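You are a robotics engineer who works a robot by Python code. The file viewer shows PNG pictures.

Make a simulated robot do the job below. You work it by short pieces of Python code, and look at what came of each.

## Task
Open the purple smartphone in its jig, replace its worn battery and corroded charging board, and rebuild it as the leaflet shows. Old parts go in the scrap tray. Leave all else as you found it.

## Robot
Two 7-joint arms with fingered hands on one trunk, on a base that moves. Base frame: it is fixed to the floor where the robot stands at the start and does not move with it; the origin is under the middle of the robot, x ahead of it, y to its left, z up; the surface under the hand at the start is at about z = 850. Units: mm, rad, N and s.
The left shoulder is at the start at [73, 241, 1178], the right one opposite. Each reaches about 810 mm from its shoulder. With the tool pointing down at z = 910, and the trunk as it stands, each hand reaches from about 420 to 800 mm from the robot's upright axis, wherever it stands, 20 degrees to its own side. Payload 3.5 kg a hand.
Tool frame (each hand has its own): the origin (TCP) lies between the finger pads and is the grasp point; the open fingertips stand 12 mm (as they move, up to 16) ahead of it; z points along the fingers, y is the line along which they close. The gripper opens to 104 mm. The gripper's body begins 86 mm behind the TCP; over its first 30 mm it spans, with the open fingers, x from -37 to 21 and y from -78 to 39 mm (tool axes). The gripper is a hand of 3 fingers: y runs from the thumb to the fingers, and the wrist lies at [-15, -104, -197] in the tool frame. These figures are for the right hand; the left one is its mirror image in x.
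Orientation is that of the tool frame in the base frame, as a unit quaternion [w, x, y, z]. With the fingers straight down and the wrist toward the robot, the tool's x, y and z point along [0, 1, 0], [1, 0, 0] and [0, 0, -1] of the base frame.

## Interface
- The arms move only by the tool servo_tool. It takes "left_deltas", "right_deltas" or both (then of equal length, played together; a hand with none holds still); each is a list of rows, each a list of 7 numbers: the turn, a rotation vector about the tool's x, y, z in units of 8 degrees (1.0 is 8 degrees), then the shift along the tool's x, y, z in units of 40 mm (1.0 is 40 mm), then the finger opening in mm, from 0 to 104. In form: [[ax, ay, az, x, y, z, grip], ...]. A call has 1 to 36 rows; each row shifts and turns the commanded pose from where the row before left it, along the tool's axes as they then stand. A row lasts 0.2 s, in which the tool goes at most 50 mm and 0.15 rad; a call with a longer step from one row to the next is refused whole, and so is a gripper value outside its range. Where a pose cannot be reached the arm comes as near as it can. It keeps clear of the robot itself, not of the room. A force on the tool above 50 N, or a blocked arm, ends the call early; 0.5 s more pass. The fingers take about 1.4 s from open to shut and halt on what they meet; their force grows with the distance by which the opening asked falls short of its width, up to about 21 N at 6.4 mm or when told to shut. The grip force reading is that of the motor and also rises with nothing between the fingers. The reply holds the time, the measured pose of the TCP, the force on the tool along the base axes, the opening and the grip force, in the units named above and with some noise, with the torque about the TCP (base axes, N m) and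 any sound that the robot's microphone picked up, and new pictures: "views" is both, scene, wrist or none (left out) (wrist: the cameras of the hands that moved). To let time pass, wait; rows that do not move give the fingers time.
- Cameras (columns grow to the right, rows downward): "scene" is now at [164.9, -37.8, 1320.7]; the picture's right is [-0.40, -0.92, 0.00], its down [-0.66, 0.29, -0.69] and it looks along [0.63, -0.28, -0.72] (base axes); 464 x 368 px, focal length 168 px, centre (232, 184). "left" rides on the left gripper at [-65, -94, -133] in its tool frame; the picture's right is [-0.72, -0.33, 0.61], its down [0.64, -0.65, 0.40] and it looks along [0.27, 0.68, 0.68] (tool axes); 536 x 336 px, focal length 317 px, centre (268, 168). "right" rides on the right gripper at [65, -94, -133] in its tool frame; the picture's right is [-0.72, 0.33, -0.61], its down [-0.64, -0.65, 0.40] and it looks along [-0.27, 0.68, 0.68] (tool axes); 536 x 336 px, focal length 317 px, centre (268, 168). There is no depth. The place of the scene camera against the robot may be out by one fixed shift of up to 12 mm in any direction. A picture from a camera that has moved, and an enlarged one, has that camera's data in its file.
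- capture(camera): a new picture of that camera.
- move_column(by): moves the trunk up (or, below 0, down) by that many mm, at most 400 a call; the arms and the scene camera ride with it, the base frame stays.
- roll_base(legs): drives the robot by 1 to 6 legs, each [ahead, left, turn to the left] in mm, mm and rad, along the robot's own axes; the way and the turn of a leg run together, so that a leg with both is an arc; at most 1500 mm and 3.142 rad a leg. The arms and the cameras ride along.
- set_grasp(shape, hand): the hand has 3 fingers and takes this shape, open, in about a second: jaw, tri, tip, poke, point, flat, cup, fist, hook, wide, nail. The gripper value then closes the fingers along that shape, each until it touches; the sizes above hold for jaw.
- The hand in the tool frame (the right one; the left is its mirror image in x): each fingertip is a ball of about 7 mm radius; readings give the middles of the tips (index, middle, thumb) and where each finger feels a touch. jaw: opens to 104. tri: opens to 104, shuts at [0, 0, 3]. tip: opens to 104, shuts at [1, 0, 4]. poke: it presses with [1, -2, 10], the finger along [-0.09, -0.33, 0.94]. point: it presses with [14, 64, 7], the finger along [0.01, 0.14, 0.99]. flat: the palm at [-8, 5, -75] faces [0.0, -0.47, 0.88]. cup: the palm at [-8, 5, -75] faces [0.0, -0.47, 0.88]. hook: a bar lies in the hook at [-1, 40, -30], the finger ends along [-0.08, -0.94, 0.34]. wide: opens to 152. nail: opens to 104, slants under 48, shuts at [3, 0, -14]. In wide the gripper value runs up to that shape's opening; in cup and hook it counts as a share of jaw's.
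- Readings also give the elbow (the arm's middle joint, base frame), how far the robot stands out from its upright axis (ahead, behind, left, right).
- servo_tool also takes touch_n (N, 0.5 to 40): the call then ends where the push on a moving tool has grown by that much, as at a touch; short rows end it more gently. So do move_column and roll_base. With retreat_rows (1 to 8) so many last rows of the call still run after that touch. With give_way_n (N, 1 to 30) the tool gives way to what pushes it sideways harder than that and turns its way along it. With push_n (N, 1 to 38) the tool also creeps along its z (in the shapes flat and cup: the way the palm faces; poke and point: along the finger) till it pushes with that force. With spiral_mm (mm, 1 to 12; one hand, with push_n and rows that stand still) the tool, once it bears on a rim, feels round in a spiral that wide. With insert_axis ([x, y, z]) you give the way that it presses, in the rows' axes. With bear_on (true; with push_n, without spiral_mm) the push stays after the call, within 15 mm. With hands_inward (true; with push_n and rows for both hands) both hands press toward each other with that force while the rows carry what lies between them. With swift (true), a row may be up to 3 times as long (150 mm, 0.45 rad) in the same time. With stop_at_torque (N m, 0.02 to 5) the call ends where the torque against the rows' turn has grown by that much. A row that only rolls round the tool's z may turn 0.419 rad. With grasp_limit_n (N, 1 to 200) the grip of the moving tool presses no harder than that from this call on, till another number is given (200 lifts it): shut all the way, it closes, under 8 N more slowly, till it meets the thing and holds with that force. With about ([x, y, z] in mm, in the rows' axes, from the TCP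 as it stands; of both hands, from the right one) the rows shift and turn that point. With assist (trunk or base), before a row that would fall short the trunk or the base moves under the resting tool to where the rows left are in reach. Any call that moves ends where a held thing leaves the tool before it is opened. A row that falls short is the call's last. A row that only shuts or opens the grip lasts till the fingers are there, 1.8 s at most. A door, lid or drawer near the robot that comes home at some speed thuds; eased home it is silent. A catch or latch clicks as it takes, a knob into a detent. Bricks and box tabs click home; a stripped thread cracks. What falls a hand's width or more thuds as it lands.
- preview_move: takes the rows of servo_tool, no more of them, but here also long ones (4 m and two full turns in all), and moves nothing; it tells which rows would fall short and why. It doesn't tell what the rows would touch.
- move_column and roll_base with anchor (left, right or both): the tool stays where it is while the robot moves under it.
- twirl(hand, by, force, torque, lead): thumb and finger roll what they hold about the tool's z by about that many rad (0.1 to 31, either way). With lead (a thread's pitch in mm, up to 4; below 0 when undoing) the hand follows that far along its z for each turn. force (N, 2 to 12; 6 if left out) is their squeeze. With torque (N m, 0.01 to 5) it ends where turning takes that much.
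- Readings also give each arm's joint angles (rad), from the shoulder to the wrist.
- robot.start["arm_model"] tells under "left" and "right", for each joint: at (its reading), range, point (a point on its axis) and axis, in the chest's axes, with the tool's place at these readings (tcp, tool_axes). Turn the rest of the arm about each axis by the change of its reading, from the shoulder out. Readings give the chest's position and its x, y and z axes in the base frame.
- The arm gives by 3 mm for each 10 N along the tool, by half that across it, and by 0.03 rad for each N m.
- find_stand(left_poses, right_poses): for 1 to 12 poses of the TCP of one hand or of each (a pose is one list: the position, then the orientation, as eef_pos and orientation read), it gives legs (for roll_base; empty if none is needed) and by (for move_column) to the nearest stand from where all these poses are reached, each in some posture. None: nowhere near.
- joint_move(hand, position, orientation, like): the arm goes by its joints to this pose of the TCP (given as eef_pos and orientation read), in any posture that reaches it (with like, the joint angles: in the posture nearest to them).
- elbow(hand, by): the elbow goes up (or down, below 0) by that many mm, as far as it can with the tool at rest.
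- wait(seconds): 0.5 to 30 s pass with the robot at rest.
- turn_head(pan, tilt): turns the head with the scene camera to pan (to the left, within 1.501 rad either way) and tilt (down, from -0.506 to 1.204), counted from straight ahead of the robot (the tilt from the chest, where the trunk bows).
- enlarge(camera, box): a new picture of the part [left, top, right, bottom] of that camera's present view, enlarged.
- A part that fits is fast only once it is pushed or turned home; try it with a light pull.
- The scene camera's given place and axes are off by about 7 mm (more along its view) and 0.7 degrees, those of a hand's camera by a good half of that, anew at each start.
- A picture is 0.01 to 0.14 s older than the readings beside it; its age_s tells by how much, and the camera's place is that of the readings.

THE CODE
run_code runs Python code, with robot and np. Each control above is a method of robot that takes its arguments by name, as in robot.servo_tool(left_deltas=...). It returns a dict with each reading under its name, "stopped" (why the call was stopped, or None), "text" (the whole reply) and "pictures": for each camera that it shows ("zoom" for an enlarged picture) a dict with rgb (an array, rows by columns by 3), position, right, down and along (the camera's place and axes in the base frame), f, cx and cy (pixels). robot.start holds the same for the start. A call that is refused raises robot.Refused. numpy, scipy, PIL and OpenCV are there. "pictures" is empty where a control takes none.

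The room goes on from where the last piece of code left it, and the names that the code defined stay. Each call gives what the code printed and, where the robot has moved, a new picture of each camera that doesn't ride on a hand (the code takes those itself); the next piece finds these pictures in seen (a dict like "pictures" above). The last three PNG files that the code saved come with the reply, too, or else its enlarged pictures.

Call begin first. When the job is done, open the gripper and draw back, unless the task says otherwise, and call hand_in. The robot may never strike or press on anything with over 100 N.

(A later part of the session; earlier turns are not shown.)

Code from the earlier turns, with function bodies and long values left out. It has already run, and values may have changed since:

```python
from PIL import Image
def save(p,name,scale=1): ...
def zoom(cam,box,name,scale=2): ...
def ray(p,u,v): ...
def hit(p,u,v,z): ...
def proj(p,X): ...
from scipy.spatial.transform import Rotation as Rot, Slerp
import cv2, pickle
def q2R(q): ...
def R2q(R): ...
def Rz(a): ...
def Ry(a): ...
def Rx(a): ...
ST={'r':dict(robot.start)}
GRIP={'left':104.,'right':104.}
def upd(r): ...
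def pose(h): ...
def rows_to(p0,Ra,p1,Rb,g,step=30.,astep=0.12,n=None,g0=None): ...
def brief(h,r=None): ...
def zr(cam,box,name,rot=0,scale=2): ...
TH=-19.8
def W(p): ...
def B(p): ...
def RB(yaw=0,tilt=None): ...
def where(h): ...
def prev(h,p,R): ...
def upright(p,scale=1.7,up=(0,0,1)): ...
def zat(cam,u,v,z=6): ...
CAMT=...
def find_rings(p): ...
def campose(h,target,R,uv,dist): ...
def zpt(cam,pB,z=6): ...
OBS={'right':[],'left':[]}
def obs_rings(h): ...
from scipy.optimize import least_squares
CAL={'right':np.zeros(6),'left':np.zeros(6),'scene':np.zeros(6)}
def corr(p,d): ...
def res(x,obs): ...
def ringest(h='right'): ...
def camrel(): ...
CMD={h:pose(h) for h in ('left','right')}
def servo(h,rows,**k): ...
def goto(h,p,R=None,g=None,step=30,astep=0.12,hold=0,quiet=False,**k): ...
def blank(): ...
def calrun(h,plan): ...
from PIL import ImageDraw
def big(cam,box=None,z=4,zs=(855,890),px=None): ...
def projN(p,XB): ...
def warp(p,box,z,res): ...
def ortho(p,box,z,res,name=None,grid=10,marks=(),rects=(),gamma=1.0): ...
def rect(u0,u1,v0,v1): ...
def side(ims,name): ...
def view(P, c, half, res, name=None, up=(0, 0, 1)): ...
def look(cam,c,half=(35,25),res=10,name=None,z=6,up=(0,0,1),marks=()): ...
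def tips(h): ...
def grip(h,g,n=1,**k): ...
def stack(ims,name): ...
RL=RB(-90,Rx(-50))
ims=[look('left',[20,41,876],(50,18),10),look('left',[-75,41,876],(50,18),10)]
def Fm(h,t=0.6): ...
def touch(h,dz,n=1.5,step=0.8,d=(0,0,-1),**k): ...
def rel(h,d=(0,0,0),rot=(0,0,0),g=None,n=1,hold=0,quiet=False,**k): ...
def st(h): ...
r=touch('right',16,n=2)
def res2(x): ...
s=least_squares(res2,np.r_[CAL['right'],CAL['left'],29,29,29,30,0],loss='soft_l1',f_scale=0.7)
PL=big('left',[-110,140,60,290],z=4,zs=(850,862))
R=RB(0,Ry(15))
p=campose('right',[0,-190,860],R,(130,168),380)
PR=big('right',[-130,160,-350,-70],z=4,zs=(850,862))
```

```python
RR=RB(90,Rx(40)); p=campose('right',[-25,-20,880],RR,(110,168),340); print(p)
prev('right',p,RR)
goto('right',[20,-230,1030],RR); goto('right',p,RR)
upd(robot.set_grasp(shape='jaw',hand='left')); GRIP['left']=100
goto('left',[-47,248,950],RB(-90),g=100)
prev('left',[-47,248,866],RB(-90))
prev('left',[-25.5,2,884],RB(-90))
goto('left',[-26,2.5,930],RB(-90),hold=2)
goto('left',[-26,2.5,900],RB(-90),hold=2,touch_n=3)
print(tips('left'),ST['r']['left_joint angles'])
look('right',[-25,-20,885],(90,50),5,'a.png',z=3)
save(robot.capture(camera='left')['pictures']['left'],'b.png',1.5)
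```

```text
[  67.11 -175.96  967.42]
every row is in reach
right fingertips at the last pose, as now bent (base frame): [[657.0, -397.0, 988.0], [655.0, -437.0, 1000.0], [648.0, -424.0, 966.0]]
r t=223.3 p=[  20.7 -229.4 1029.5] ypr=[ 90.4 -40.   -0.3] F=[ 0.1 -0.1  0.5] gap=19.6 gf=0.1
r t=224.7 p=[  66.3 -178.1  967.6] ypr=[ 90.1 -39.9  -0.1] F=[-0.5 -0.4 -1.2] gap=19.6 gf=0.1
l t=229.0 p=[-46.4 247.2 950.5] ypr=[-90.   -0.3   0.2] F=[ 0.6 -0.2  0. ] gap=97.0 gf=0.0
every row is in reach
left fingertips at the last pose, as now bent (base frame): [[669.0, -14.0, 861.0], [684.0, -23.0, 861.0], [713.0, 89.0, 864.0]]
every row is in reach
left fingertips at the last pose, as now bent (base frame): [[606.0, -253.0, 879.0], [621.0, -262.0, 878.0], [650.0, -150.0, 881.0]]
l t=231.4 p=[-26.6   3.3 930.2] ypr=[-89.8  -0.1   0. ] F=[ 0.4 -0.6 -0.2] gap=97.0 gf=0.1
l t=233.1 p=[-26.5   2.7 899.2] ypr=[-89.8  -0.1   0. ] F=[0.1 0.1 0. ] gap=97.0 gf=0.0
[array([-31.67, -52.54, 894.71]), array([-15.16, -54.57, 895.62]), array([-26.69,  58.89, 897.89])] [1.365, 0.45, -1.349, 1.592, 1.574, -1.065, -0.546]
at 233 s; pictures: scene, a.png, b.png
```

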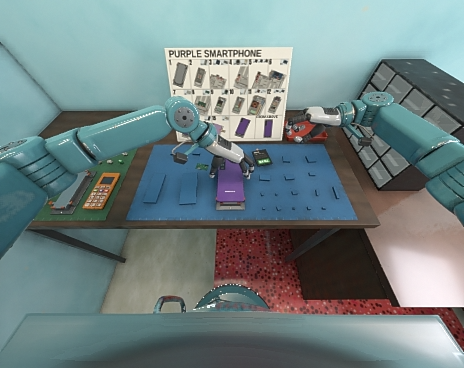

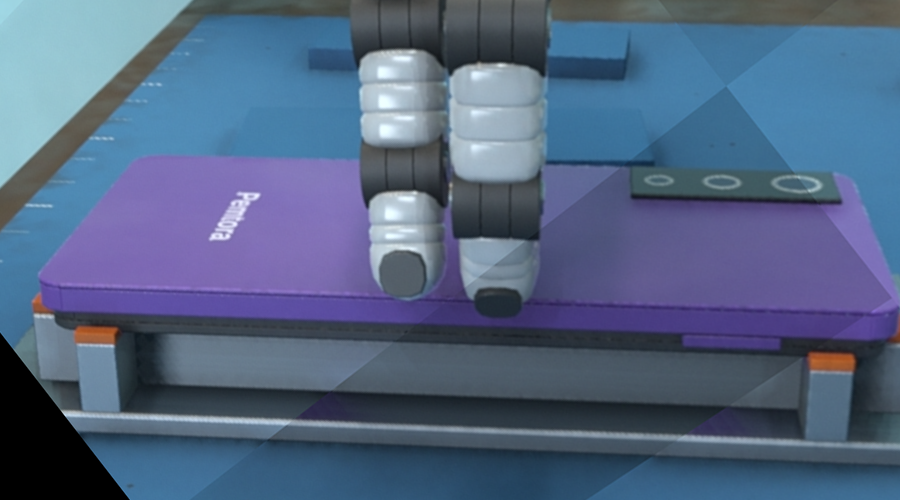

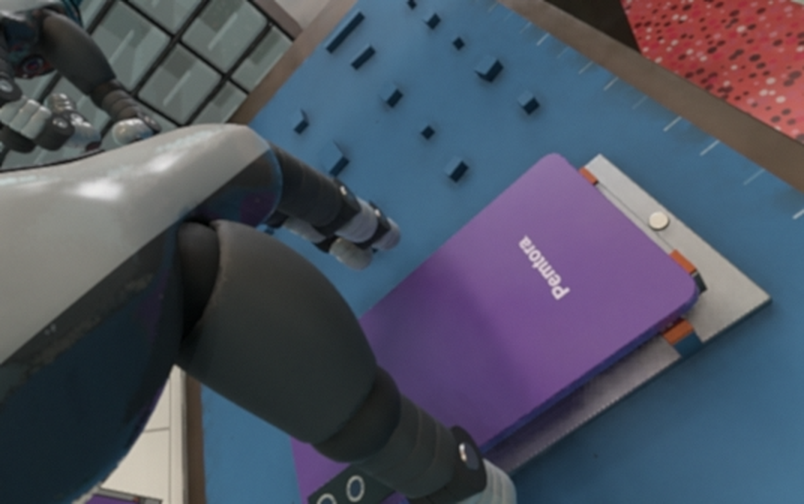

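```python
REF={}; REF['closed_R']=big('right',[-120,70,-45,45],z=5,zs=(855,890)); REF['closed_R_pose']=pose('right')
goto('left',[-26,2.5,883.5],RB(-90),step=4,hold=2,touch_n=3)
print(tips('left'))
grip('left',84,3); st('left')
grip('left',68,4,grasp_limit_n=14); st('left'); print(tips('left'))
look('right',[-25,-38,882],(40,20),10,'a.png',z=6)
```

```text
l t=234.7 p=[-26.6   2.  883.1] ypr=[-89.8  -0.1   0. ] F=[0.2 0.1 0.1] gap=97.0 gf=0.1
[array([-31.75, -53.2 , 878.61]), array([-15.24, -55.24, 879.52]), array([-26.77,  58.22, 881.79])]
l t=236.5 p=[-26.    2.6 882.7] ypr=[-90.2   0.1  -0.1] F=[-0.   0.7 -0. ] gap=84.7 gf=1.9 left_touch: [-, -, [0.7, -39.0, 3.0]]
l t=237.6 p=[-25.9   3.2 882.5] ypr=[-90.2   0.2  -0. ] F=[-0.3  2.   0.3] gap=80.2 gf=14.0 left_touch: [[-5.8, 40.8, 2.3], [11.1, 40.9, 3.7], [0.4, -39.1, 3.1]]
[array([-32.31, -42.65, 877.82]), array([-15.31, -43.12, 877.61]), array([-25.94,  47.32, 879.57])]
at 238 s; pictures: scene, a.png
```

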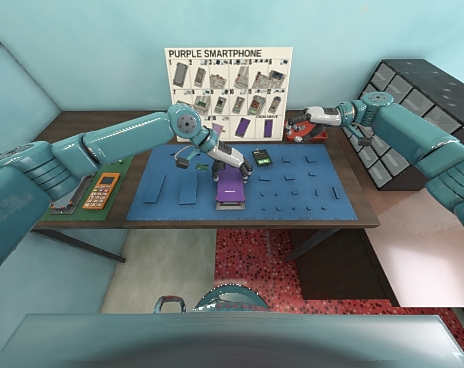

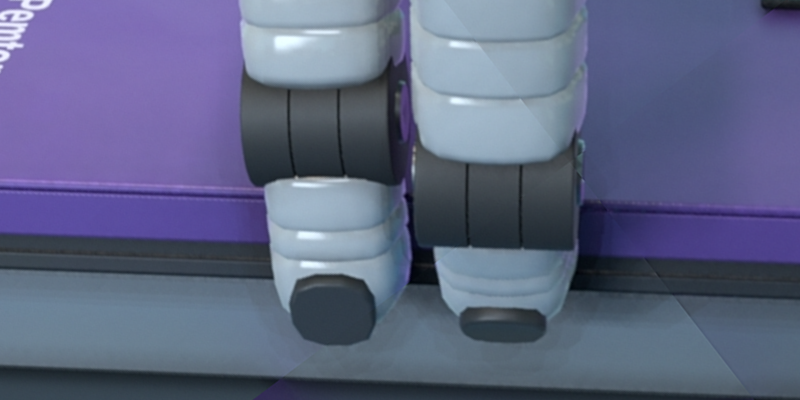

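```python
def pull(h,steps,dz=0.8,fmax=12,d=(0,0,1)):
    pk=0
    for i in range(steps):
        r=rel(h,np.array(d)*dz,hold=2,quiet=True); st(h)
        F=-(Rz(TH).T@np.array(r[h+'_mean force']))@np.array(d)
        if r['stopped'] or F>fmax: break
        if pk>2 and F<pk*0.5: break
        pk=max(pk,F)
pull('left',10)
look('right',[-25,-20,885],(95,35),5,'a.png',z=3)
```

```text
l t=238.3 p=[-25.9   3.1 882.7] ypr=[-90.3   0.2  -0. ] F=[-0.2  2.9 -0.5] gap=80.1 gf=13.9 left_touch: [[-6.3, 40.5, 2.7], [11.2, 41.0, 4.1], [-0.1, -39.2, 3.2]]
l t=239.0 p=[-25.9   3.1 883. ] ypr=[-90.3   0.2  -0.2] F=[-0.2  2.9 -1.5] gap=80.1 gf=14.5 left_touch: [[-6.1, 41.1, 1.6], [10.9, 40.8, 4.3], [-0.1, -38.6, 3.1]]
l t=239.7 p=[-25.9   3.1 883. ] ypr=[-90.3   0.2  -0.2] F=[-0.1  2.7 -1.5] gap=80.2 gf=13.7 left_touch: [[-6.3, 40.7, 2.4], [11.6, 41.3, 3.7], [-0.1, -38.4, 3.1]]
l t=240.4 p=[-26.9   3.6 884.6] ypr=[-90.3   0.5  -0.1] F=[ 0.6  2.  -3.4] gap=80.1 gf=14.3 left_touch: [[-6.5, 41.1, 3.5], [10.9, 40.7, 4.0], [0.1, -39.0, 3.9]]
l t=241.1 p=[-25.8   3.2 884.3] ypr=[-90.3   0.5  -0.1] F=[ 0.1  2.3 -5.1] gap=80.2 gf=14.0 left_touch: [[-5.9, 40.4, 3.6], [11.3, 41.2, 4.1], [-0.3, -38.8, 4.2]]
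l t=241.8 p=[-25.8   3.6 884.6] ypr=[-90.2   0.2  -0. ] F=[ 0.2  1.7 -7.1] gap=80.4 gf=13.8 left_touch: [[-5.7, 41.1, 3.0], [10.9, 40.7, 4.3], [0.0, -38.3, 4.1]]
l t=242.5 p=[-25.9   3.3 884.3] ypr=[-90.2   0.2  -0. ] F=[-0.1  2.  -9.1] gap=80.5 gf=14.1 left_touch: [[-6.5, 40.9, 2.8], [10.8, 41.3, 3.4], [0.2, -39.6, 3.7]]
l t=243.4 p=[-25.8   3.4 884.6] ypr=[-90.2   0.2  -0.2] F=[ -0.8   3.3 -10.8] gap=80.5 gf=13.9 left_touch: [[-6.9, 41.1, 2.8], [10.4, 41.2, 4.0], [0.3, -39.4, 4.6]]
l t=244.5 p=[-24.9   1.6 895.7] ypr=[-90.2   0.    0.2] F=[-0.7  2.9 -2.2] gap=68.5 gf=9.9 left_touch: [[-6.3, 38.7, 10.5], [10.6, 39.8, 12.3], [4.7, -39.9, 12.1]]
at 245 s; pictures: scene, a.png
```

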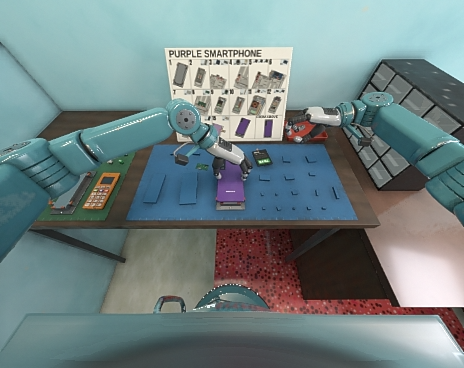

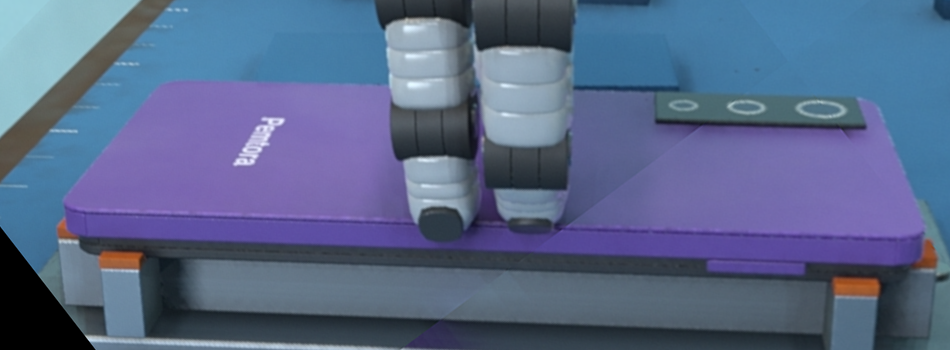

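```python
grip('left',97,3); st('left'); CMD['left']=pose('left')
goto('left',[-26,2.8,880],RB(-90),step=4,hold=2,touch_n=3)
grip('left',86,3); st('left')
grip('left',66,4,grasp_limit_n=200); st('left'); print(tips('left'))
look('right',[-25,-38,882],(40,20),10,'a.png',z=6)
```

```text
l t=245.7 p=[-27.3   1.7 891.2] ypr=[-90.2   0.1   0.1] F=[-0.2  0.7  1.3] gap=97.5 gf=0.2
l t=246.9 p=[-25.7   3.5 878.9] ypr=[-89.8   0.2  -0.2] F=[ 0.6  0.3 -0.3] gap=95.3 gf=0.1
l t=249.3 p=[-25.4   4.8 879.5] ypr=[-89.8   0.2  -0.2] F=[-0.1 -0.7  0.4] gap=81.7 gf=0.1 stopped in row 3 (left hand): the held thing left the tool; the commanded pose is now the measured one
l t=250.9 p=[-25.1   4.4 877.2] ypr=[-89.9   0.4  -0.2] F=[ 0.4 -2.5 -0.2] gap=73.5 gf=20.8 left_touch: [[-6.2, 40.3, 0.6], [10.6, 40.4, 1.5], [-0.2, -38.5, 0.6]]
[array([-30.8 , -39.61, 872.49]), array([-14.  , -39.48, 872.63]), array([-25.55,  47.39, 874.53])]
at 251 s; pictures: scene, a.png
```

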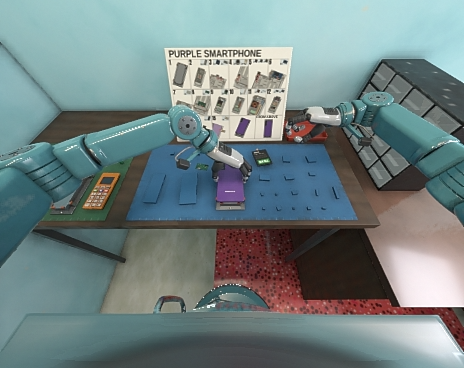

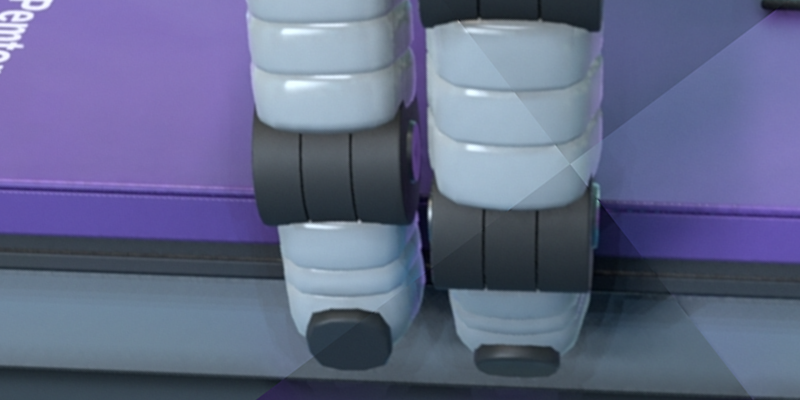

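```python
grip('left',92,3); st('left'); CMD['left']=pose('left')
goto('left',[-26,3.2,881.5],RB(-90),step=4,hold=2)
grip('left',66,4); st('left'); print(tips('left'))
im1=look('right',[-25,-38,880],(40,14),10,z=6)
pull('left',14,fmax=17)
im2=look('right',[-25,-38,880],(40,14),10,z=6)
stack([im1,im2,look('right',[-25,-20,885],(95,35),4.2,z=3)],'a.png'); print(tips('left'))
```

```text
l t=252.5 p=[-25.6   4.5 879.7] ypr=[-89.8   0.3  -0.2] F=[-0.2 -0.9 -0.6] gap=92.2 gf=0.2
l t=253.2 p=[-25.5   2.  882. ] ypr=[-89.8  -0.2  -0.1] F=[ 0.1  0.  -0.6] gap=92.2 gf=0.1
l t=254.8 p=[-25.6   1.7 881.7] ypr=[-89.8  -0.2  -0.1] F=[-0.1 -0.6  0.1] gap=76.3 gf=21.4 left_touch: [[-6.3, 38.8, 3.8], [10.8, 38.7, 3.7], [0.2, -40.8, 3.5]]
[array([-31.44, -42.01, 877.79]), array([-14.04, -41.84, 877.77]), array([-25.27,  46.61, 877.31])]
l t=255.5 p=[-25.6   1.7 881.7] ypr=[-89.8  -0.2  -0.1] F=[-0.2 -1.4 -0.2] gap=76.3 gf=20.9 left_touch: [[-5.7, 38.8, 3.8], [10.7, 38.7, 4.2], [0.4, -39.2, 2.5]]
l t=256.2 p=[-25.6   1.7 881.9] ypr=[-89.8  -0.2  -0.1] F=[-0.7 -1.  -1.6] gap=76.3 gf=21.3 left_touch: [[-5.1, 38.9, 3.2], [10.9, 39.1, 4.0], [-0.3, -39.4, 3.0]]
l t=256.9 p=[-25.6   1.6 882.2] ypr=[-89.8  -0.2  -0.1] F=[-0.3 -0.6 -4. ] gap=76.3 gf=21.2 left_touch: [[-5.5, 38.2, 4.3], [11.1, 39.2, 3.7], [0.9, -40.4, 3.4]]
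l t=257.6 p=[-25.6   1.6 882.3] ypr=[-89.8  -0.2  -0.1] F=[-0.3 -0.1 -4.5] gap=76.3 gf=20.8 left_touch: [[-6.4, 38.8, 4.0], [11.2, 38.6, 4.7], [0.8, -40.1, 3.1]]
l t=258.3 p=[-26.    1.9 882.2] ypr=[-89.8  -0.2  -0.1] F=[-0.7 -0.6 -7. ] gap=76.3 gf=20.7 left_touch: [[-6.3, 39.2, 4.1], [11.2, 39.0, 4.8], [-0.2, -41.1, 2.5]]
l t=259.0 p=[-25.9   1.9 882.6] ypr=[-89.8  -0.2  -0.2] F=[-0.6 -0.3 -9.4] gap=76.4 gf=21.0 left_touch: [[-5.8, 39.2, 4.4], [10.9, 39.2, 4.3], [-0.5, -40.2, 2.6]]
l t=259.7 p=[-25.9   1.9 882.6] ypr=[-89.9  -0.4  -0.1] F=[ -1.3  -0.8 -10. ] gap=76.2 gf=21.5 left_touch: [[-6.5, 39.5, 4.3], [10.6, 39.6, 3.9], [-0.5, -40.2, 3.4]]
l t=260.5 p=[-24.2   0.8 888.8] ypr=[-89.8  -0.5  -0. ] F=[-2.9  0.9 -0.4] gap=75.6 gf=20.8 left_touch: [[-5.6, 39.8, 4.0], [10.8, 39.1, 4.5], [0.2, -40.7, 3.1]] heard: pop
[array([-30.02, -43.  , 885.06]), array([-12.62, -42.84, 885.05]), array([-23.96,  46.23, 885.73])]
at 260 s; pictures: scene, a.png
```

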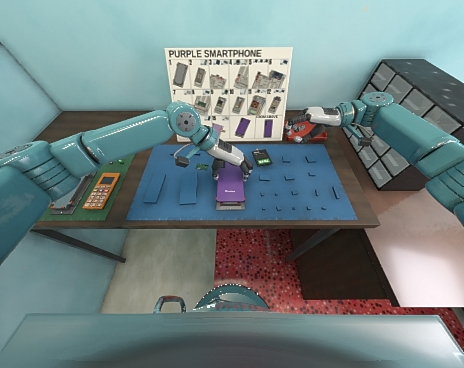

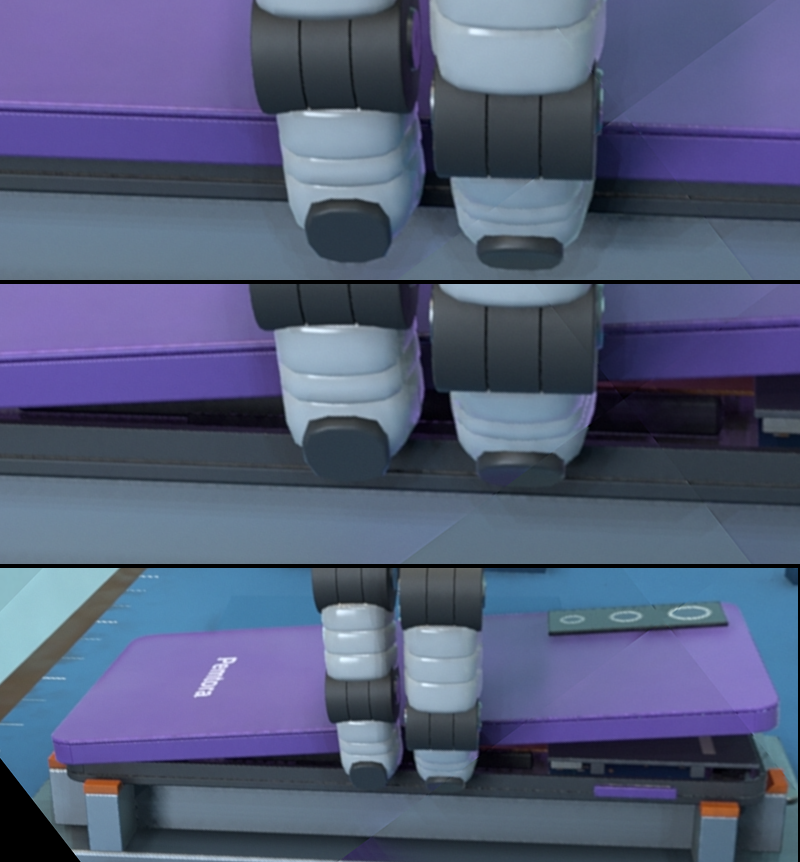

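```python
rel('left',(-1.5,0,0),hold=3)
rel('left',(-0.7,0,1),hold=3)
rel('left',(0,0,4),n=4,hold=3)
look('right',[-25,-20,885],(95,35),4.5,'a.png',z=3)
```

```text
l t=261.3 p=[-27.3   1.4 889. ] ypr=[-89.9  -0.4  -0.1] F=[-0.5 -0.1 -0.2] gap=75.6 gf=20.5 left_touch: [[-5.9, 38.5, 4.3], [11.4, 38.9, 3.8], [-0.1, -39.5, 2.7]]
l t=262.2 p=[-27.    2.8 888.2] ypr=[-89.9  -0.4  -0.1] F=[-0.2 -0.2 -0.4] gap=75.6 gf=20.8 left_touch: [[-5.3, 39.1, 4.2], [11.3, 38.8, 3.6], [1.1, -40.0, 2.5]]
l t=263.7 p=[-26.7   2.5 891.9] ypr=[-89.9  -0.4  -0.1] F=[-0.1 -0.  -0. ] gap=74.6 gf=21.3 left_touch: [[-5.3, 38.9, 3.4], [10.8, 38.4, 4.0], [1.0, -39.4, 2.9]]
at 264 s; pictures: scene, a.png
```

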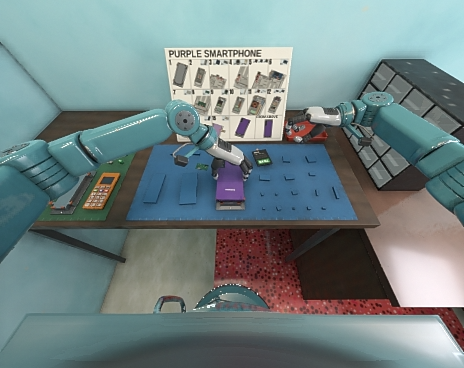

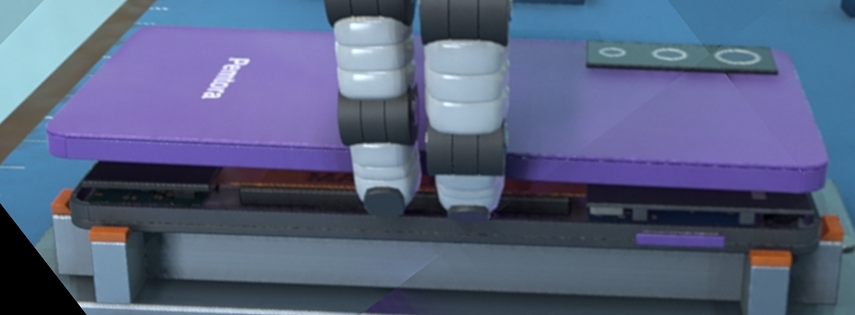

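```python
goto('left',[-26.5,2.5,925],RB(-90),step=6)
goto('left',[-47,248,925],RB(-90),step=18,hold=1)
goto('left',[-47.5,248,875],RB(-90),step=8,hold=1)
r=touch('left',20,n=1.5); print(tips('left'))
im=look('scene',[-47,248,862],(100,60),4,'a.png',z=6)
save(robot.capture(camera='left')['pictures']['left'],'b.png',1.5)
```

```text
l t=265.3 p=[-27.6   2.9 925.7] ypr=[-89.9  -0.4  -0.1] F=[-0.6 -0.   0. ] gap=73.7 gf=20.7 left_touch: [[-6.2, 39.3, 4.3], [11.1, 39.2, 3.8], [-0.9, -40.1, 3.5]]
l t=268.8 p=[-46.2 248.4 924.3] ypr=[-89.8   0.    0. ] F=[-0.6  0.7  0.1] gap=73.8 gf=21.1 left_touch: [[-6.1, 38.8, 3.6], [10.8, 39.1, 4.7], [0.3, -39.4, 2.7]]
l t=270.6 p=[-45.3 247.8 874.3] ypr=[-89.8   0.1  -0. ] F=[ 0.  -0.7  0.3] gap=73.6 gf=20.8 left_touch: [[-6.3, 39.1, 5.0], [11.4, 39.0, 4.4], [0.9, -40.1, 2.2]]
l t=274.5 p=[-46.9 246.9 865.1] ypr=[-89.8   0.    0. ] F=[ 0.2 -0.8  1.1] gap=73.5 gf=21.2 left_touch: [[-6.1, 39.2, 3.5], [11.0, 40.3, 4.6], [0.2, -39.8, 2.6]] TOUCHED
[array([-52.73, 203.18, 861.  ]), array([-35.33, 203.35, 861.  ]), array([-46.  , 292.01, 861.8 ])]
at 274 s; pictures: scene, a.png, b.png
```

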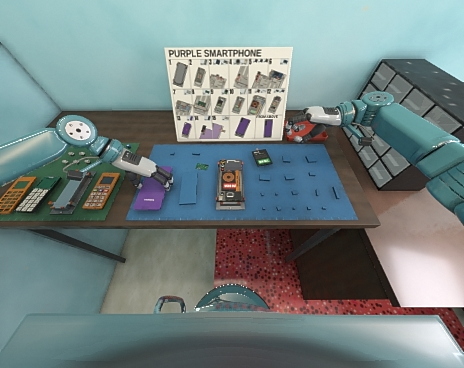

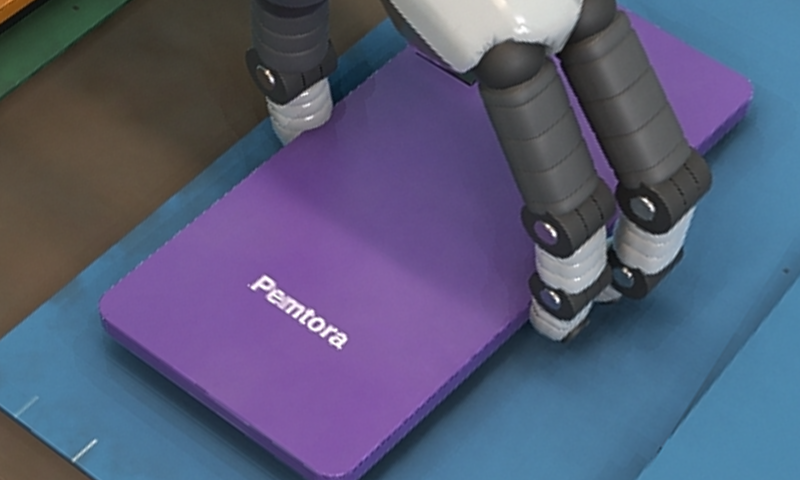

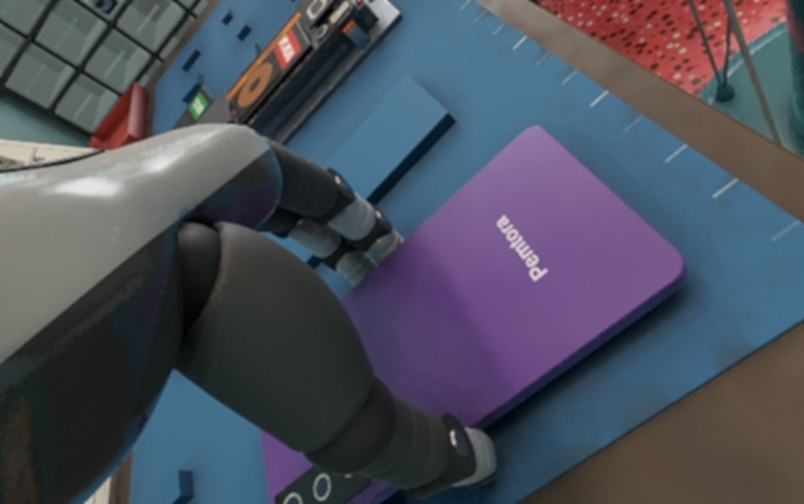

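```python
print(Fm('left'))
r=touch('left',6,n=2.0,step=0.5); print(Fm('left'),tips('left'))
```

```text
[-0.02 -0.1   0.4 ]
l t=276.5 p=[-46.8 246.7 865. ] ypr=[-89.8   0.    0. ] F=[ 0.4 -0.1  1. ] gap=73.7 gf=21.1 left_touch: [[-5.2, 39.1, 4.4], [10.5, 40.2, 5.1], [0.5, -40.6, 3.0]] TOUCHED
[-0.51 -0.13  0.83] [array([-52.66, 202.99, 860.9 ]), array([-35.26, 203.17, 860.9 ]), array([-47.43, 292.12, 861.7 ])]
at 277 s; pictures: scene
```

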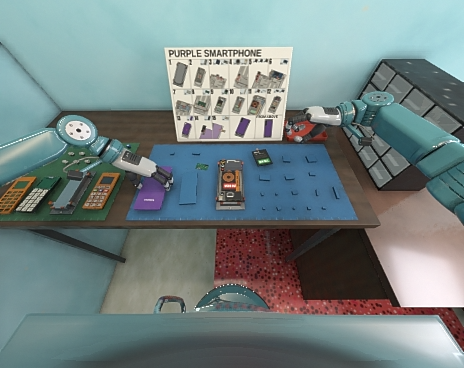

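```python
def openslow(h,g0,g1,n=6,**k):
    rows=[[0,0,0,0,0,0,float(g)] for g in np.linspace(g0,g1,n)]
    r=servo(h,rows,**k)
    if r['stopped']: r=servo(h,[[0,0,0,0,0,0,float(g1)]]*2)
    st(h); return r
openslow('left',72,96,8)
goto('left',[-47,247,900],RB(-90),step=6)
goto('left',[-20,247,960],RB(-90))
PC=big('left',[-135,45,200,295],z=3,zs=(852,870)); ortho(PC,[-140,50,195,300],867,3,'c.png',grid=20)
upd(robot.set_grasp(shape='nail',hand='left')); grip('left',20,2)
# top view with right camera
R=RB(45,Rot.from_rotvec(np.radians(20)*np.array([-0.7,0.7,0])).as_matrix()); print(Rz(TH).T@R@CAMT['right'][1]@np.array([(130-268)/317,0,1]))
p=campose('right',[-25,2,880],R,(130,168),270); print(p); prev('right',p,R)
```

```text
l t=279.9 p=[-46.7 246.7 864.8] ypr=[-89.8   0.1  -0. ] F=[-0.   0.2  0.4] gap=94.6 gf=0.0
l t=281.4 p=[-46.5 246.  898.7] ypr=[-90.3   0.2   0.2] F=[ 0.3 -1.3  0.7] gap=94.6 gf=0.0
l t=282.4 p=[-20.3 246.2 959. ] ypr=[-90.3   0.1   0.1] F=[ 0.  -0.7  0. ] gap=94.6 gf=0.0
[ 0.1   0.16 -1.07]
[ 26.92 -53.25 988.9 ]
every row is in reach
right fingertips at the last pose, as now bent (base frame): [[678.0, -261.0, 995.0], [675.0, -276.0, 1033.0], [649.0, -276.0, 1008.0]]
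at 286 s; pictures: scene, c.png
```

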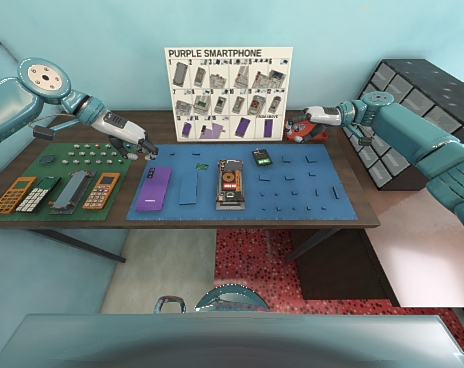

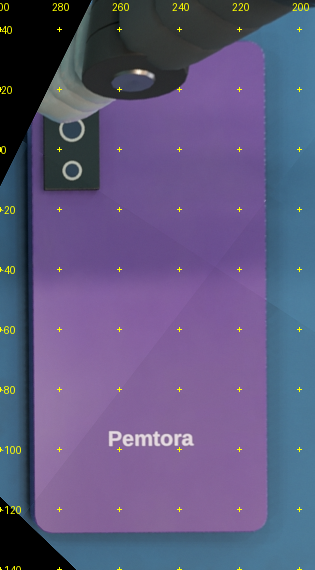

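```python
REF['open_R']=big('right',[-120,70,-45,45],z=6,zs=(865,890))
stack([view(REF['open_R'],[15,-10,880],(48,20),11),view(REF['open_R'],[-68,-10,880],(48,20),11)],'a.png')
RT=RB(45,Rot.from_rotvec(np.radians(28)*np.array([-0.7,0.7,0])).as_matrix())
pT=campose('right',[-25,2,880],RT,(135,168),250); print(pT, B(W(pT)+RT@CAMT['right'][0]))
goto('right',[30,-140,1010],RT); goto('right',pT,RT,hold=4)
REF['open_T']=big('right',[-125,72,-45,48],z=6,zs=(872,884))
ortho(REF['open_T'],[-120,70,-44,48],881,7,'b.png')
```

```text
[ 34.1  -41.31 968.22] [ -26.96  -10.44 1129.68]
r t=288.6 p=[  29.7 -141.4 1010. ] ypr=[45.  27.9 -0.1] F=[0.9 0.2 0.1] gap=19.6 gf=0.1
r t=290.3 p=[ 33.3 -41.9 966.4] ypr=[45.1 27.9 -0.1] F=[ 0.3  0.  -0.2] gap=19.6 gf=0.1
at 290 s; pictures: scene, a.png, b.png
```

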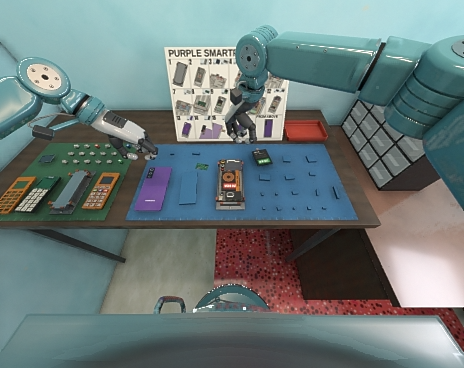

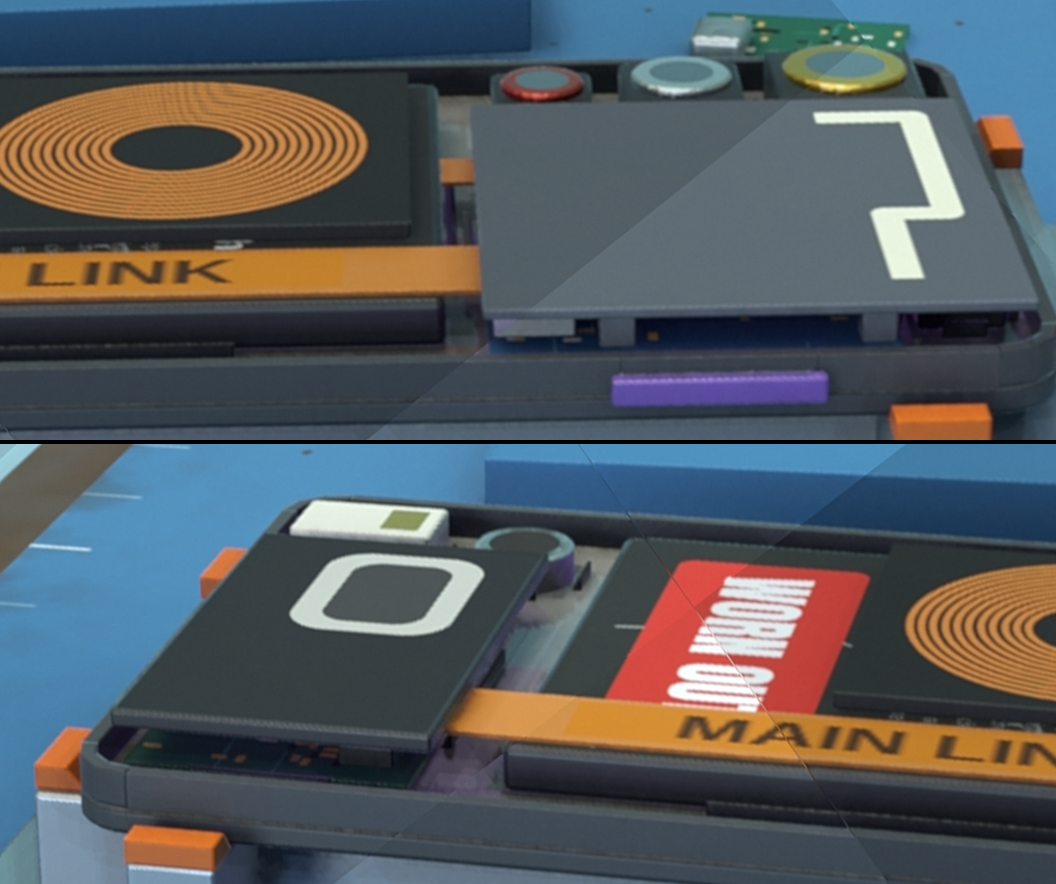

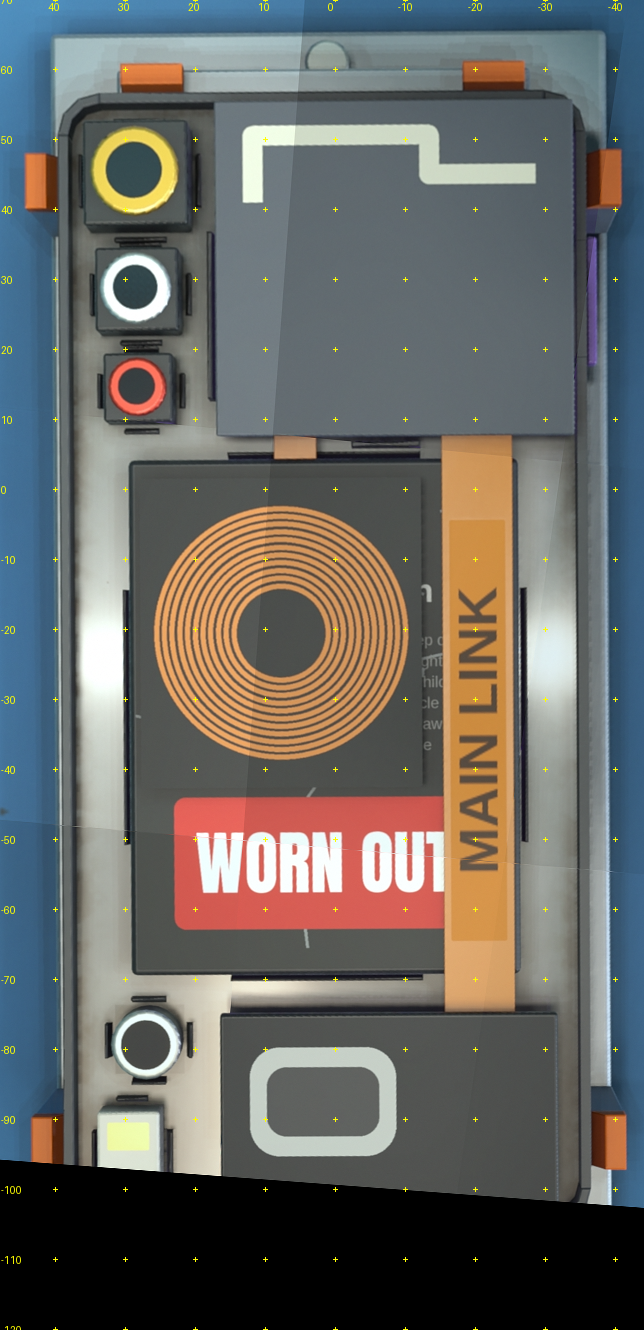

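```python
pT=pT+[-28,10,8]
goto('right',pT,RT,hold=4)
REF['open_T']=big('right',[-125,72,-45,48],z=6,zs=(872,884)); REF['T_pose']=(pT.copy(),RT.copy())
ortho(REF['open_T'],[-120,-55,-44,48],881,9,'a.png')
# front view
RF=RB(0,Ry(-20)); pF=campose('right',[-40,2,880],RF,(120,168),270); print(pF); prev('right',pF,RF)
goto('right',[20,-200,1020],RB(60))
RL=RB(-90,Rx(-42)); pL=campose('left',[-25,10,880],RL,(420,168),290); print(pL)
goto('left',pL,RL,hold=4)
REF['open_L']=big('left',[-125,72,-45,48],z=6,zs=(865,890)); REF['L_pose']=(pL.copy(),RL.copy())
stack([view(REF['open_L'],[15,10,880],(48,20),11),view(REF['open_L'],[-68,10,880],(48,20),11)],'b.png')
```

```text
r t=291.6 p=[  7.2 -30.7 976.5] ypr=[45.3 27.9 -0.1] F=[-0.2 -0.3 -0.2] gap=19.6 gf=0.0
[-108.33  -79.23  965.42]
right hand would fall short: row 9 (row 9: joint 4 at its end (1 is at the shoulder); short by 10.0 mm and 0.087 rad; the last pose is in reach with the trunk moved by 50.0 mm; with assist the robot looks for a place from which the rows are in reach)
right fingertips at the last pose, as now bent (base frame): [[535.0, -253.0, 983.0], [502.0, -254.0, 1007.0], [504.0, -243.0, 972.0]]
r t=293.3 p=[  18.9 -199.1 1019.1] ypr=[59.7 -0.5 -0.2] F=[-0.3  0.5 -0.1] gap=19.6 gf=0.1
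[ 59.72 123.4  942.  ]
l t=295.6 p=[ 59.2 123.8 941.8] ypr=[-90.  -42.1  -0.4] F=[ 0.2  0.3 -0.2] gap=19.5 gf=0.2
at 296 s; pictures: scene, a.png, b.png
```

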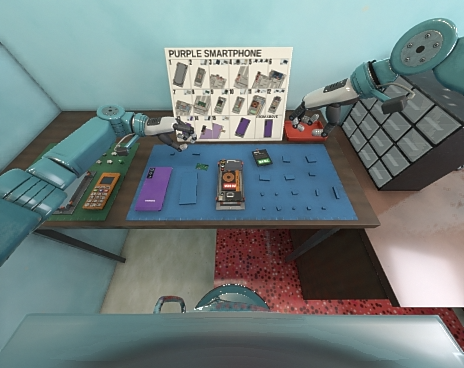

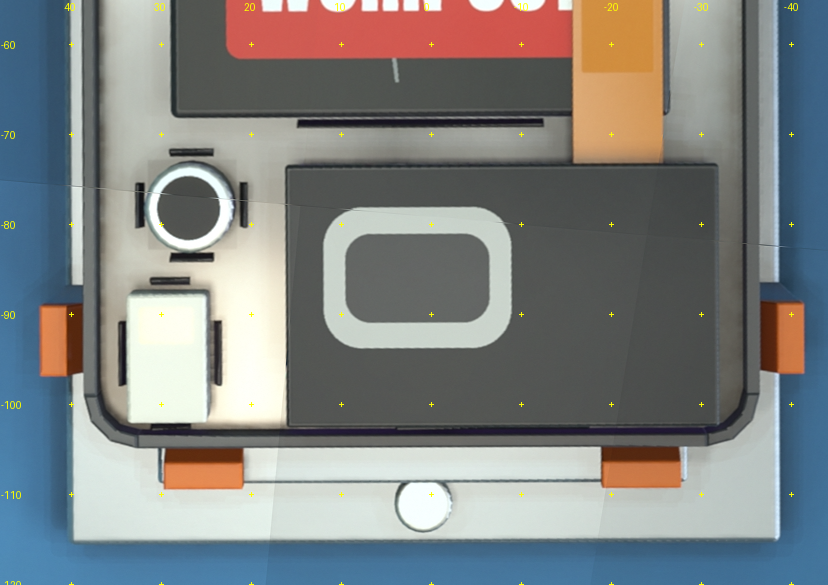

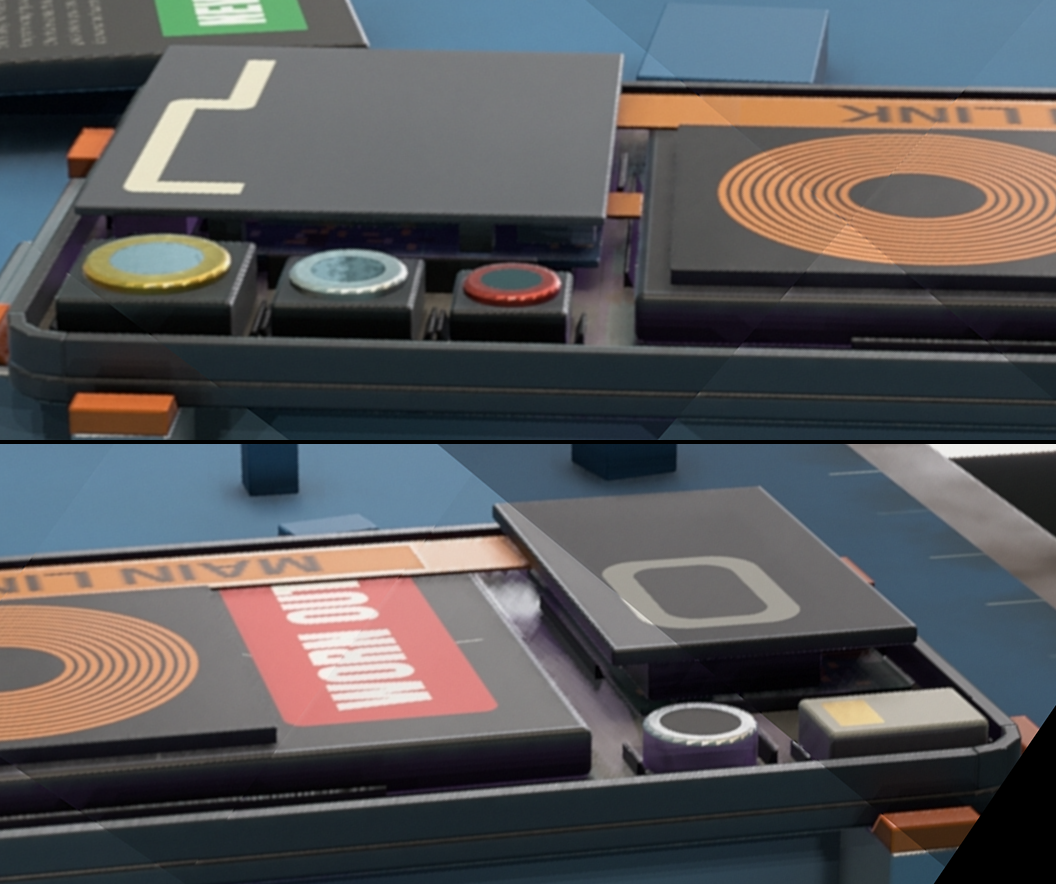

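```python
def feat(a,mode='col'):
    a=cv2.GaussianBlur(a.astype(np.float32),(0,0),1.2)
    return a-cv2.GaussianBlur(a,(0,0),12)
def match(PA,cA,PB,cB=None,half=(6,6),srch=5,res=10,show=None):
    # patch of PA around cA (on plane z=cA[2]); find in PB near cB. returns bench point on PB's plane and score
    cA=np.array(cA,float); cB=cA if cB is None else np.array(cB,float)
    hu,hv=half
    a=warp(PA,[cA[0]-hu-3,cA[0]+hu+3,cA[1]-hv-3,cA[1]+hv+3],cA[2],res); b=warp(PB,[cB[0]-hu-srch,cB[0]+hu+srch,cB[1]-hv-srch,cB[1]+hv+srch],cB[2],res)
    k=int(3*res); fa=feat(a)[k:-k,k:-k]; fb=feat(b)
    m=cv2.matchTemplate(fb,fa,cv2.TM_CCOEFF_NORMED); _,sc,_,(x,y)=cv2.minMaxLoc(m)
    dx=dy=0
    if 0<x<m.shape[1]-1: dx=0.5*(m[y,x-1]-m[y,x+1])/(m[y,x-1]-2*m[y,x]+m[y,x+1])
    if 0<y<m.shape[0]-1: dy=0.5*(m[y-1,x]-m[y+1,x])/(m[y-1,x]-2*m[y,x]+m[y+1,x])
    return np.array([cB[0]+srch-(y+dy)/res,cB[1]+srch-(x+dx)/res,cB[2]]),sc
def BH(P,uv,z): return B(hit(P,uv[0],uv[1],z))
PT=REF['open_T']
ortho(PT,[-120,70,-44,48],881,7,'b.png')
FE=dict(yel=([46.5,28.5,880.5],(6.5,6.5)),wht=([30,28.3,880.5],(5.5,5.5)),red=([16,28,880],(4.5,4.5)),mot=([-78,27,879],(5,5)),jack=([-91,29.5,879],(2.8,3.8)),
 ant1=([48,9,883],(6,6)),ant2=([48,-17,883],(6,8)),coil=([-19,7.5,882],(9,9)),worn=([-52,10,880],(8,10)),out=([-52,-6,880],(8,8)),main=([-44,-20.5,881],(10,4)),link=([-20,-20.5,881],(8,4)),spk=([-86,1.5,883],(9,11)))
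MT={}
for n,(c,hf) in FE.items():
    MT[n]={'open_T':projN(PT,c)}; o=[]
    for k in ('open_R','open_L'):
        q,sc=match(PT,c,REF[k],half=hf,srch=9); o.append((q-c)[:2].round(1)); o.append(round(sc,2)); MT[n][k]=projN(REF[k],q); MT[n][k+'s']=sc
    print(n,*o)
```

```text
yel [1.3 0.3] 0.52 [-1.  -3.5] 0.44
wht [ 1.5 -1.1] 0.65 [-0.9 -2.9] 0.58
red [ 1.5 -2.1] 0.37 [-1.1 -2.6] 0.48
mot [ 2.5 -3. ] 0.56 [-1.5 -1.5] 0.88
jack [-3.  -2.2] 0.92 [-1.9 -2.7] 0.83
ant1 [ 1.3 -4. ] 0.96 [-0.7  0.4] 0.97
ant2 [ 1.1 -3.5] 0.98 [-0.6 -0.1] 0.97
coil [ 1.8 -3.1] 0.74 [-0.9 -1. ] 0.8
worn [ 2.  -2.6] 0.87 [-1.3 -1.6] 0.88
out [ 1.9 -2.5] 0.88 [-1.2 -2.2] 0.9
main [ 1.9 -3.2] 0.94 [-0.9 -1.3] 0.89
link [ 1.7 -3. ] 0.96 [-0.8 -1. ] 0.91
spk [ 2.7 -4.4] 0.93 [-0.9 -0. ] 0.9
at 296 s; pictures: b.png
```

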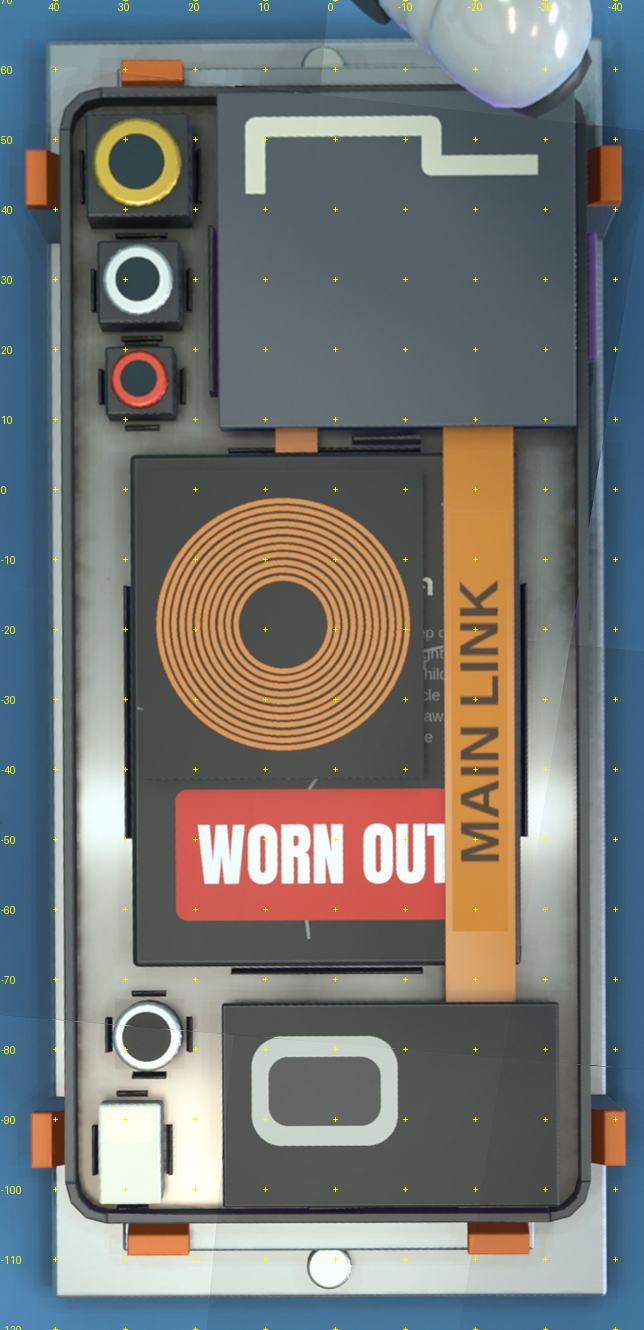

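```python
def pert(P,d,c=(-25,0,880)):
    # small rigid correction: shift d[:3] (bench mm), turn d[3:] (mrad, bench axes) about bench point c
    Rm=Rz(TH)@Rot.from_rotvec(np.array(d[3:6])/1000).as_matrix()@Rz(TH).T; C=W(c); q=dict(P)
    q['position']=C+Rm@(P['position']-C)+Rz(TH)@np.array(d[:3])
    for k in ('right','down','along'): q[k]=Rm@P[k]
    return q
names=list(FE)
def rs(x):
    out=[]; Ps={'open_T':PT,'open_R':pert(REF['open_R'],x[:6]),'open_L':pert(REF['open_L'],x[6:12])}
    for i,n in enumerate(names):
        X=x[12+3*i:15+3*i]
        for k,P in Ps.items():
            w=1 if k=='open_T' else (1 if MT[n][k+'s']>0.7 else 0.3)
            if n=='jack' and k=='open_R': w=0
            out+=list(w*(projN(P,X)-MT[n][k])*0.15/0.08)
    out+=list(x[:3]/0.8)+list(x[3:6]/3)+list(x[6:9]/1.5)+list(x[9:12]/3)
    return np.array(out)
s=least_squares(rs,np.r_[np.zeros(12),np.array([FE[n][0] for n in names]).ravel()],loss='soft_l1')
print(s.x[:12]); 
for i,n in enumerate(names): print(n,s.x[12+3*i:15+3*i],s.fun[6*i:6*i+6].round(1))
PRs=pert(REF['open_R'],s.x[:6]); PLs=pert(REF['open_L'],s.x[6:12])
def elev(P,v,u0,u1,z0,z1,res,flip=False):
    us=u0+(np.arange(int((u1-u0)*res))+.5)/res; zs=z1-(np.arange(int((z1-z0)*res))+.5)/res
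    U,Z=np.meshgrid(us,zs); uv=projN(P,np.stack([U,np.full_like(U,v),Z],-1))-.5
    a=cv2.remap(P['rgb'],uv[...,0].astype(np.float32),uv[...,1].astype(np.float32),cv2.INTER_CUBIC)
    im=Image.fromarray((255*(a/255.)**0.7).astype(np.uint8)); d=ImageDraw.Draw(im)
    for z in np.arange(np.ceil(z0/2)*2,z1,2):
        y=(z1-z)*res; d.text((0,y-5),f'{z:g}',fill=(255,255,0))
        for u in np.arange(np.ceil(u0/5)*5,u1,5): x=(u-u0)*res; d.line([x-2,y,x+2,y],fill=(255,255,0))
    for u in np.arange(np.ceil(u0/5)*5,u1,5): d.text(((u-u0)*res-6,0),f'{u:g}',fill=(255,255,0))
    return im
stack([elev(PRs,-34.3,-5,60,868,888,15),elev(PRs,-31.7,-110,-45,868,888,15),elev(PLs,28.7,-80,-15,868,888,15)],'a.png')
```

```text
[-1.49 -0.16  0.79 -0.58  0.04  4.19  0.95  0.16 -0.79  0.45 -2.2  -5.26]
yel [ 46.14  28.41 881.38] [-0.3 -0.  -0.   0.2 -1.2  0.1]
wht [ 29.87  28.25 880.92] [ 0.   0.  -0.3 -0.2 -0.1  0.1]
red [ 15.94  27.97 880.21] [-0.1  0.1  0.2 -0.5 -0.2  0.5]
mot [-78.05  27.05 878.53] [-0.  -0.1 -0.5 -0.4 -0.1  0.1]
jack [-91.02  29.51 878.91] [-0.2 -0.   0.   0.  -0.1  0.2]
ant1 [ 48.28   9.02 882.32] [ 0.1 -0.   0.2  0.   0.2 -0.1]
ant2 [ 48.2  -17.04 882.44] [-0.3  0.1  0.1  0.  -0.2  0.1]
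coil [-18.9    7.52 881.53] [ 0.6 -0.1 -0.4 -0.   0.2 -0.3]
worn [-52.    10.03 879.64] [-0.  -0.3 -0.5  0.1 -0.4 -0.1]
out [-52.01  -6.03 879.72] [-0.1  0.3  0.8  0.1  0.5  0. ]
main [-43.99 -20.57 880.42] [-0.1  0.3  0.6  0.1  0.4  0. ]
link [-19.93 -20.53 880.48] [ 0.1 -0.2 -0.4  0.  -0.2 -0.1]
spk [-86.13   1.5  881.92] [ 0.3 -0.  -0.2 -0.3  0.1 -0.1]
at 296 s; pictures: a.png
```

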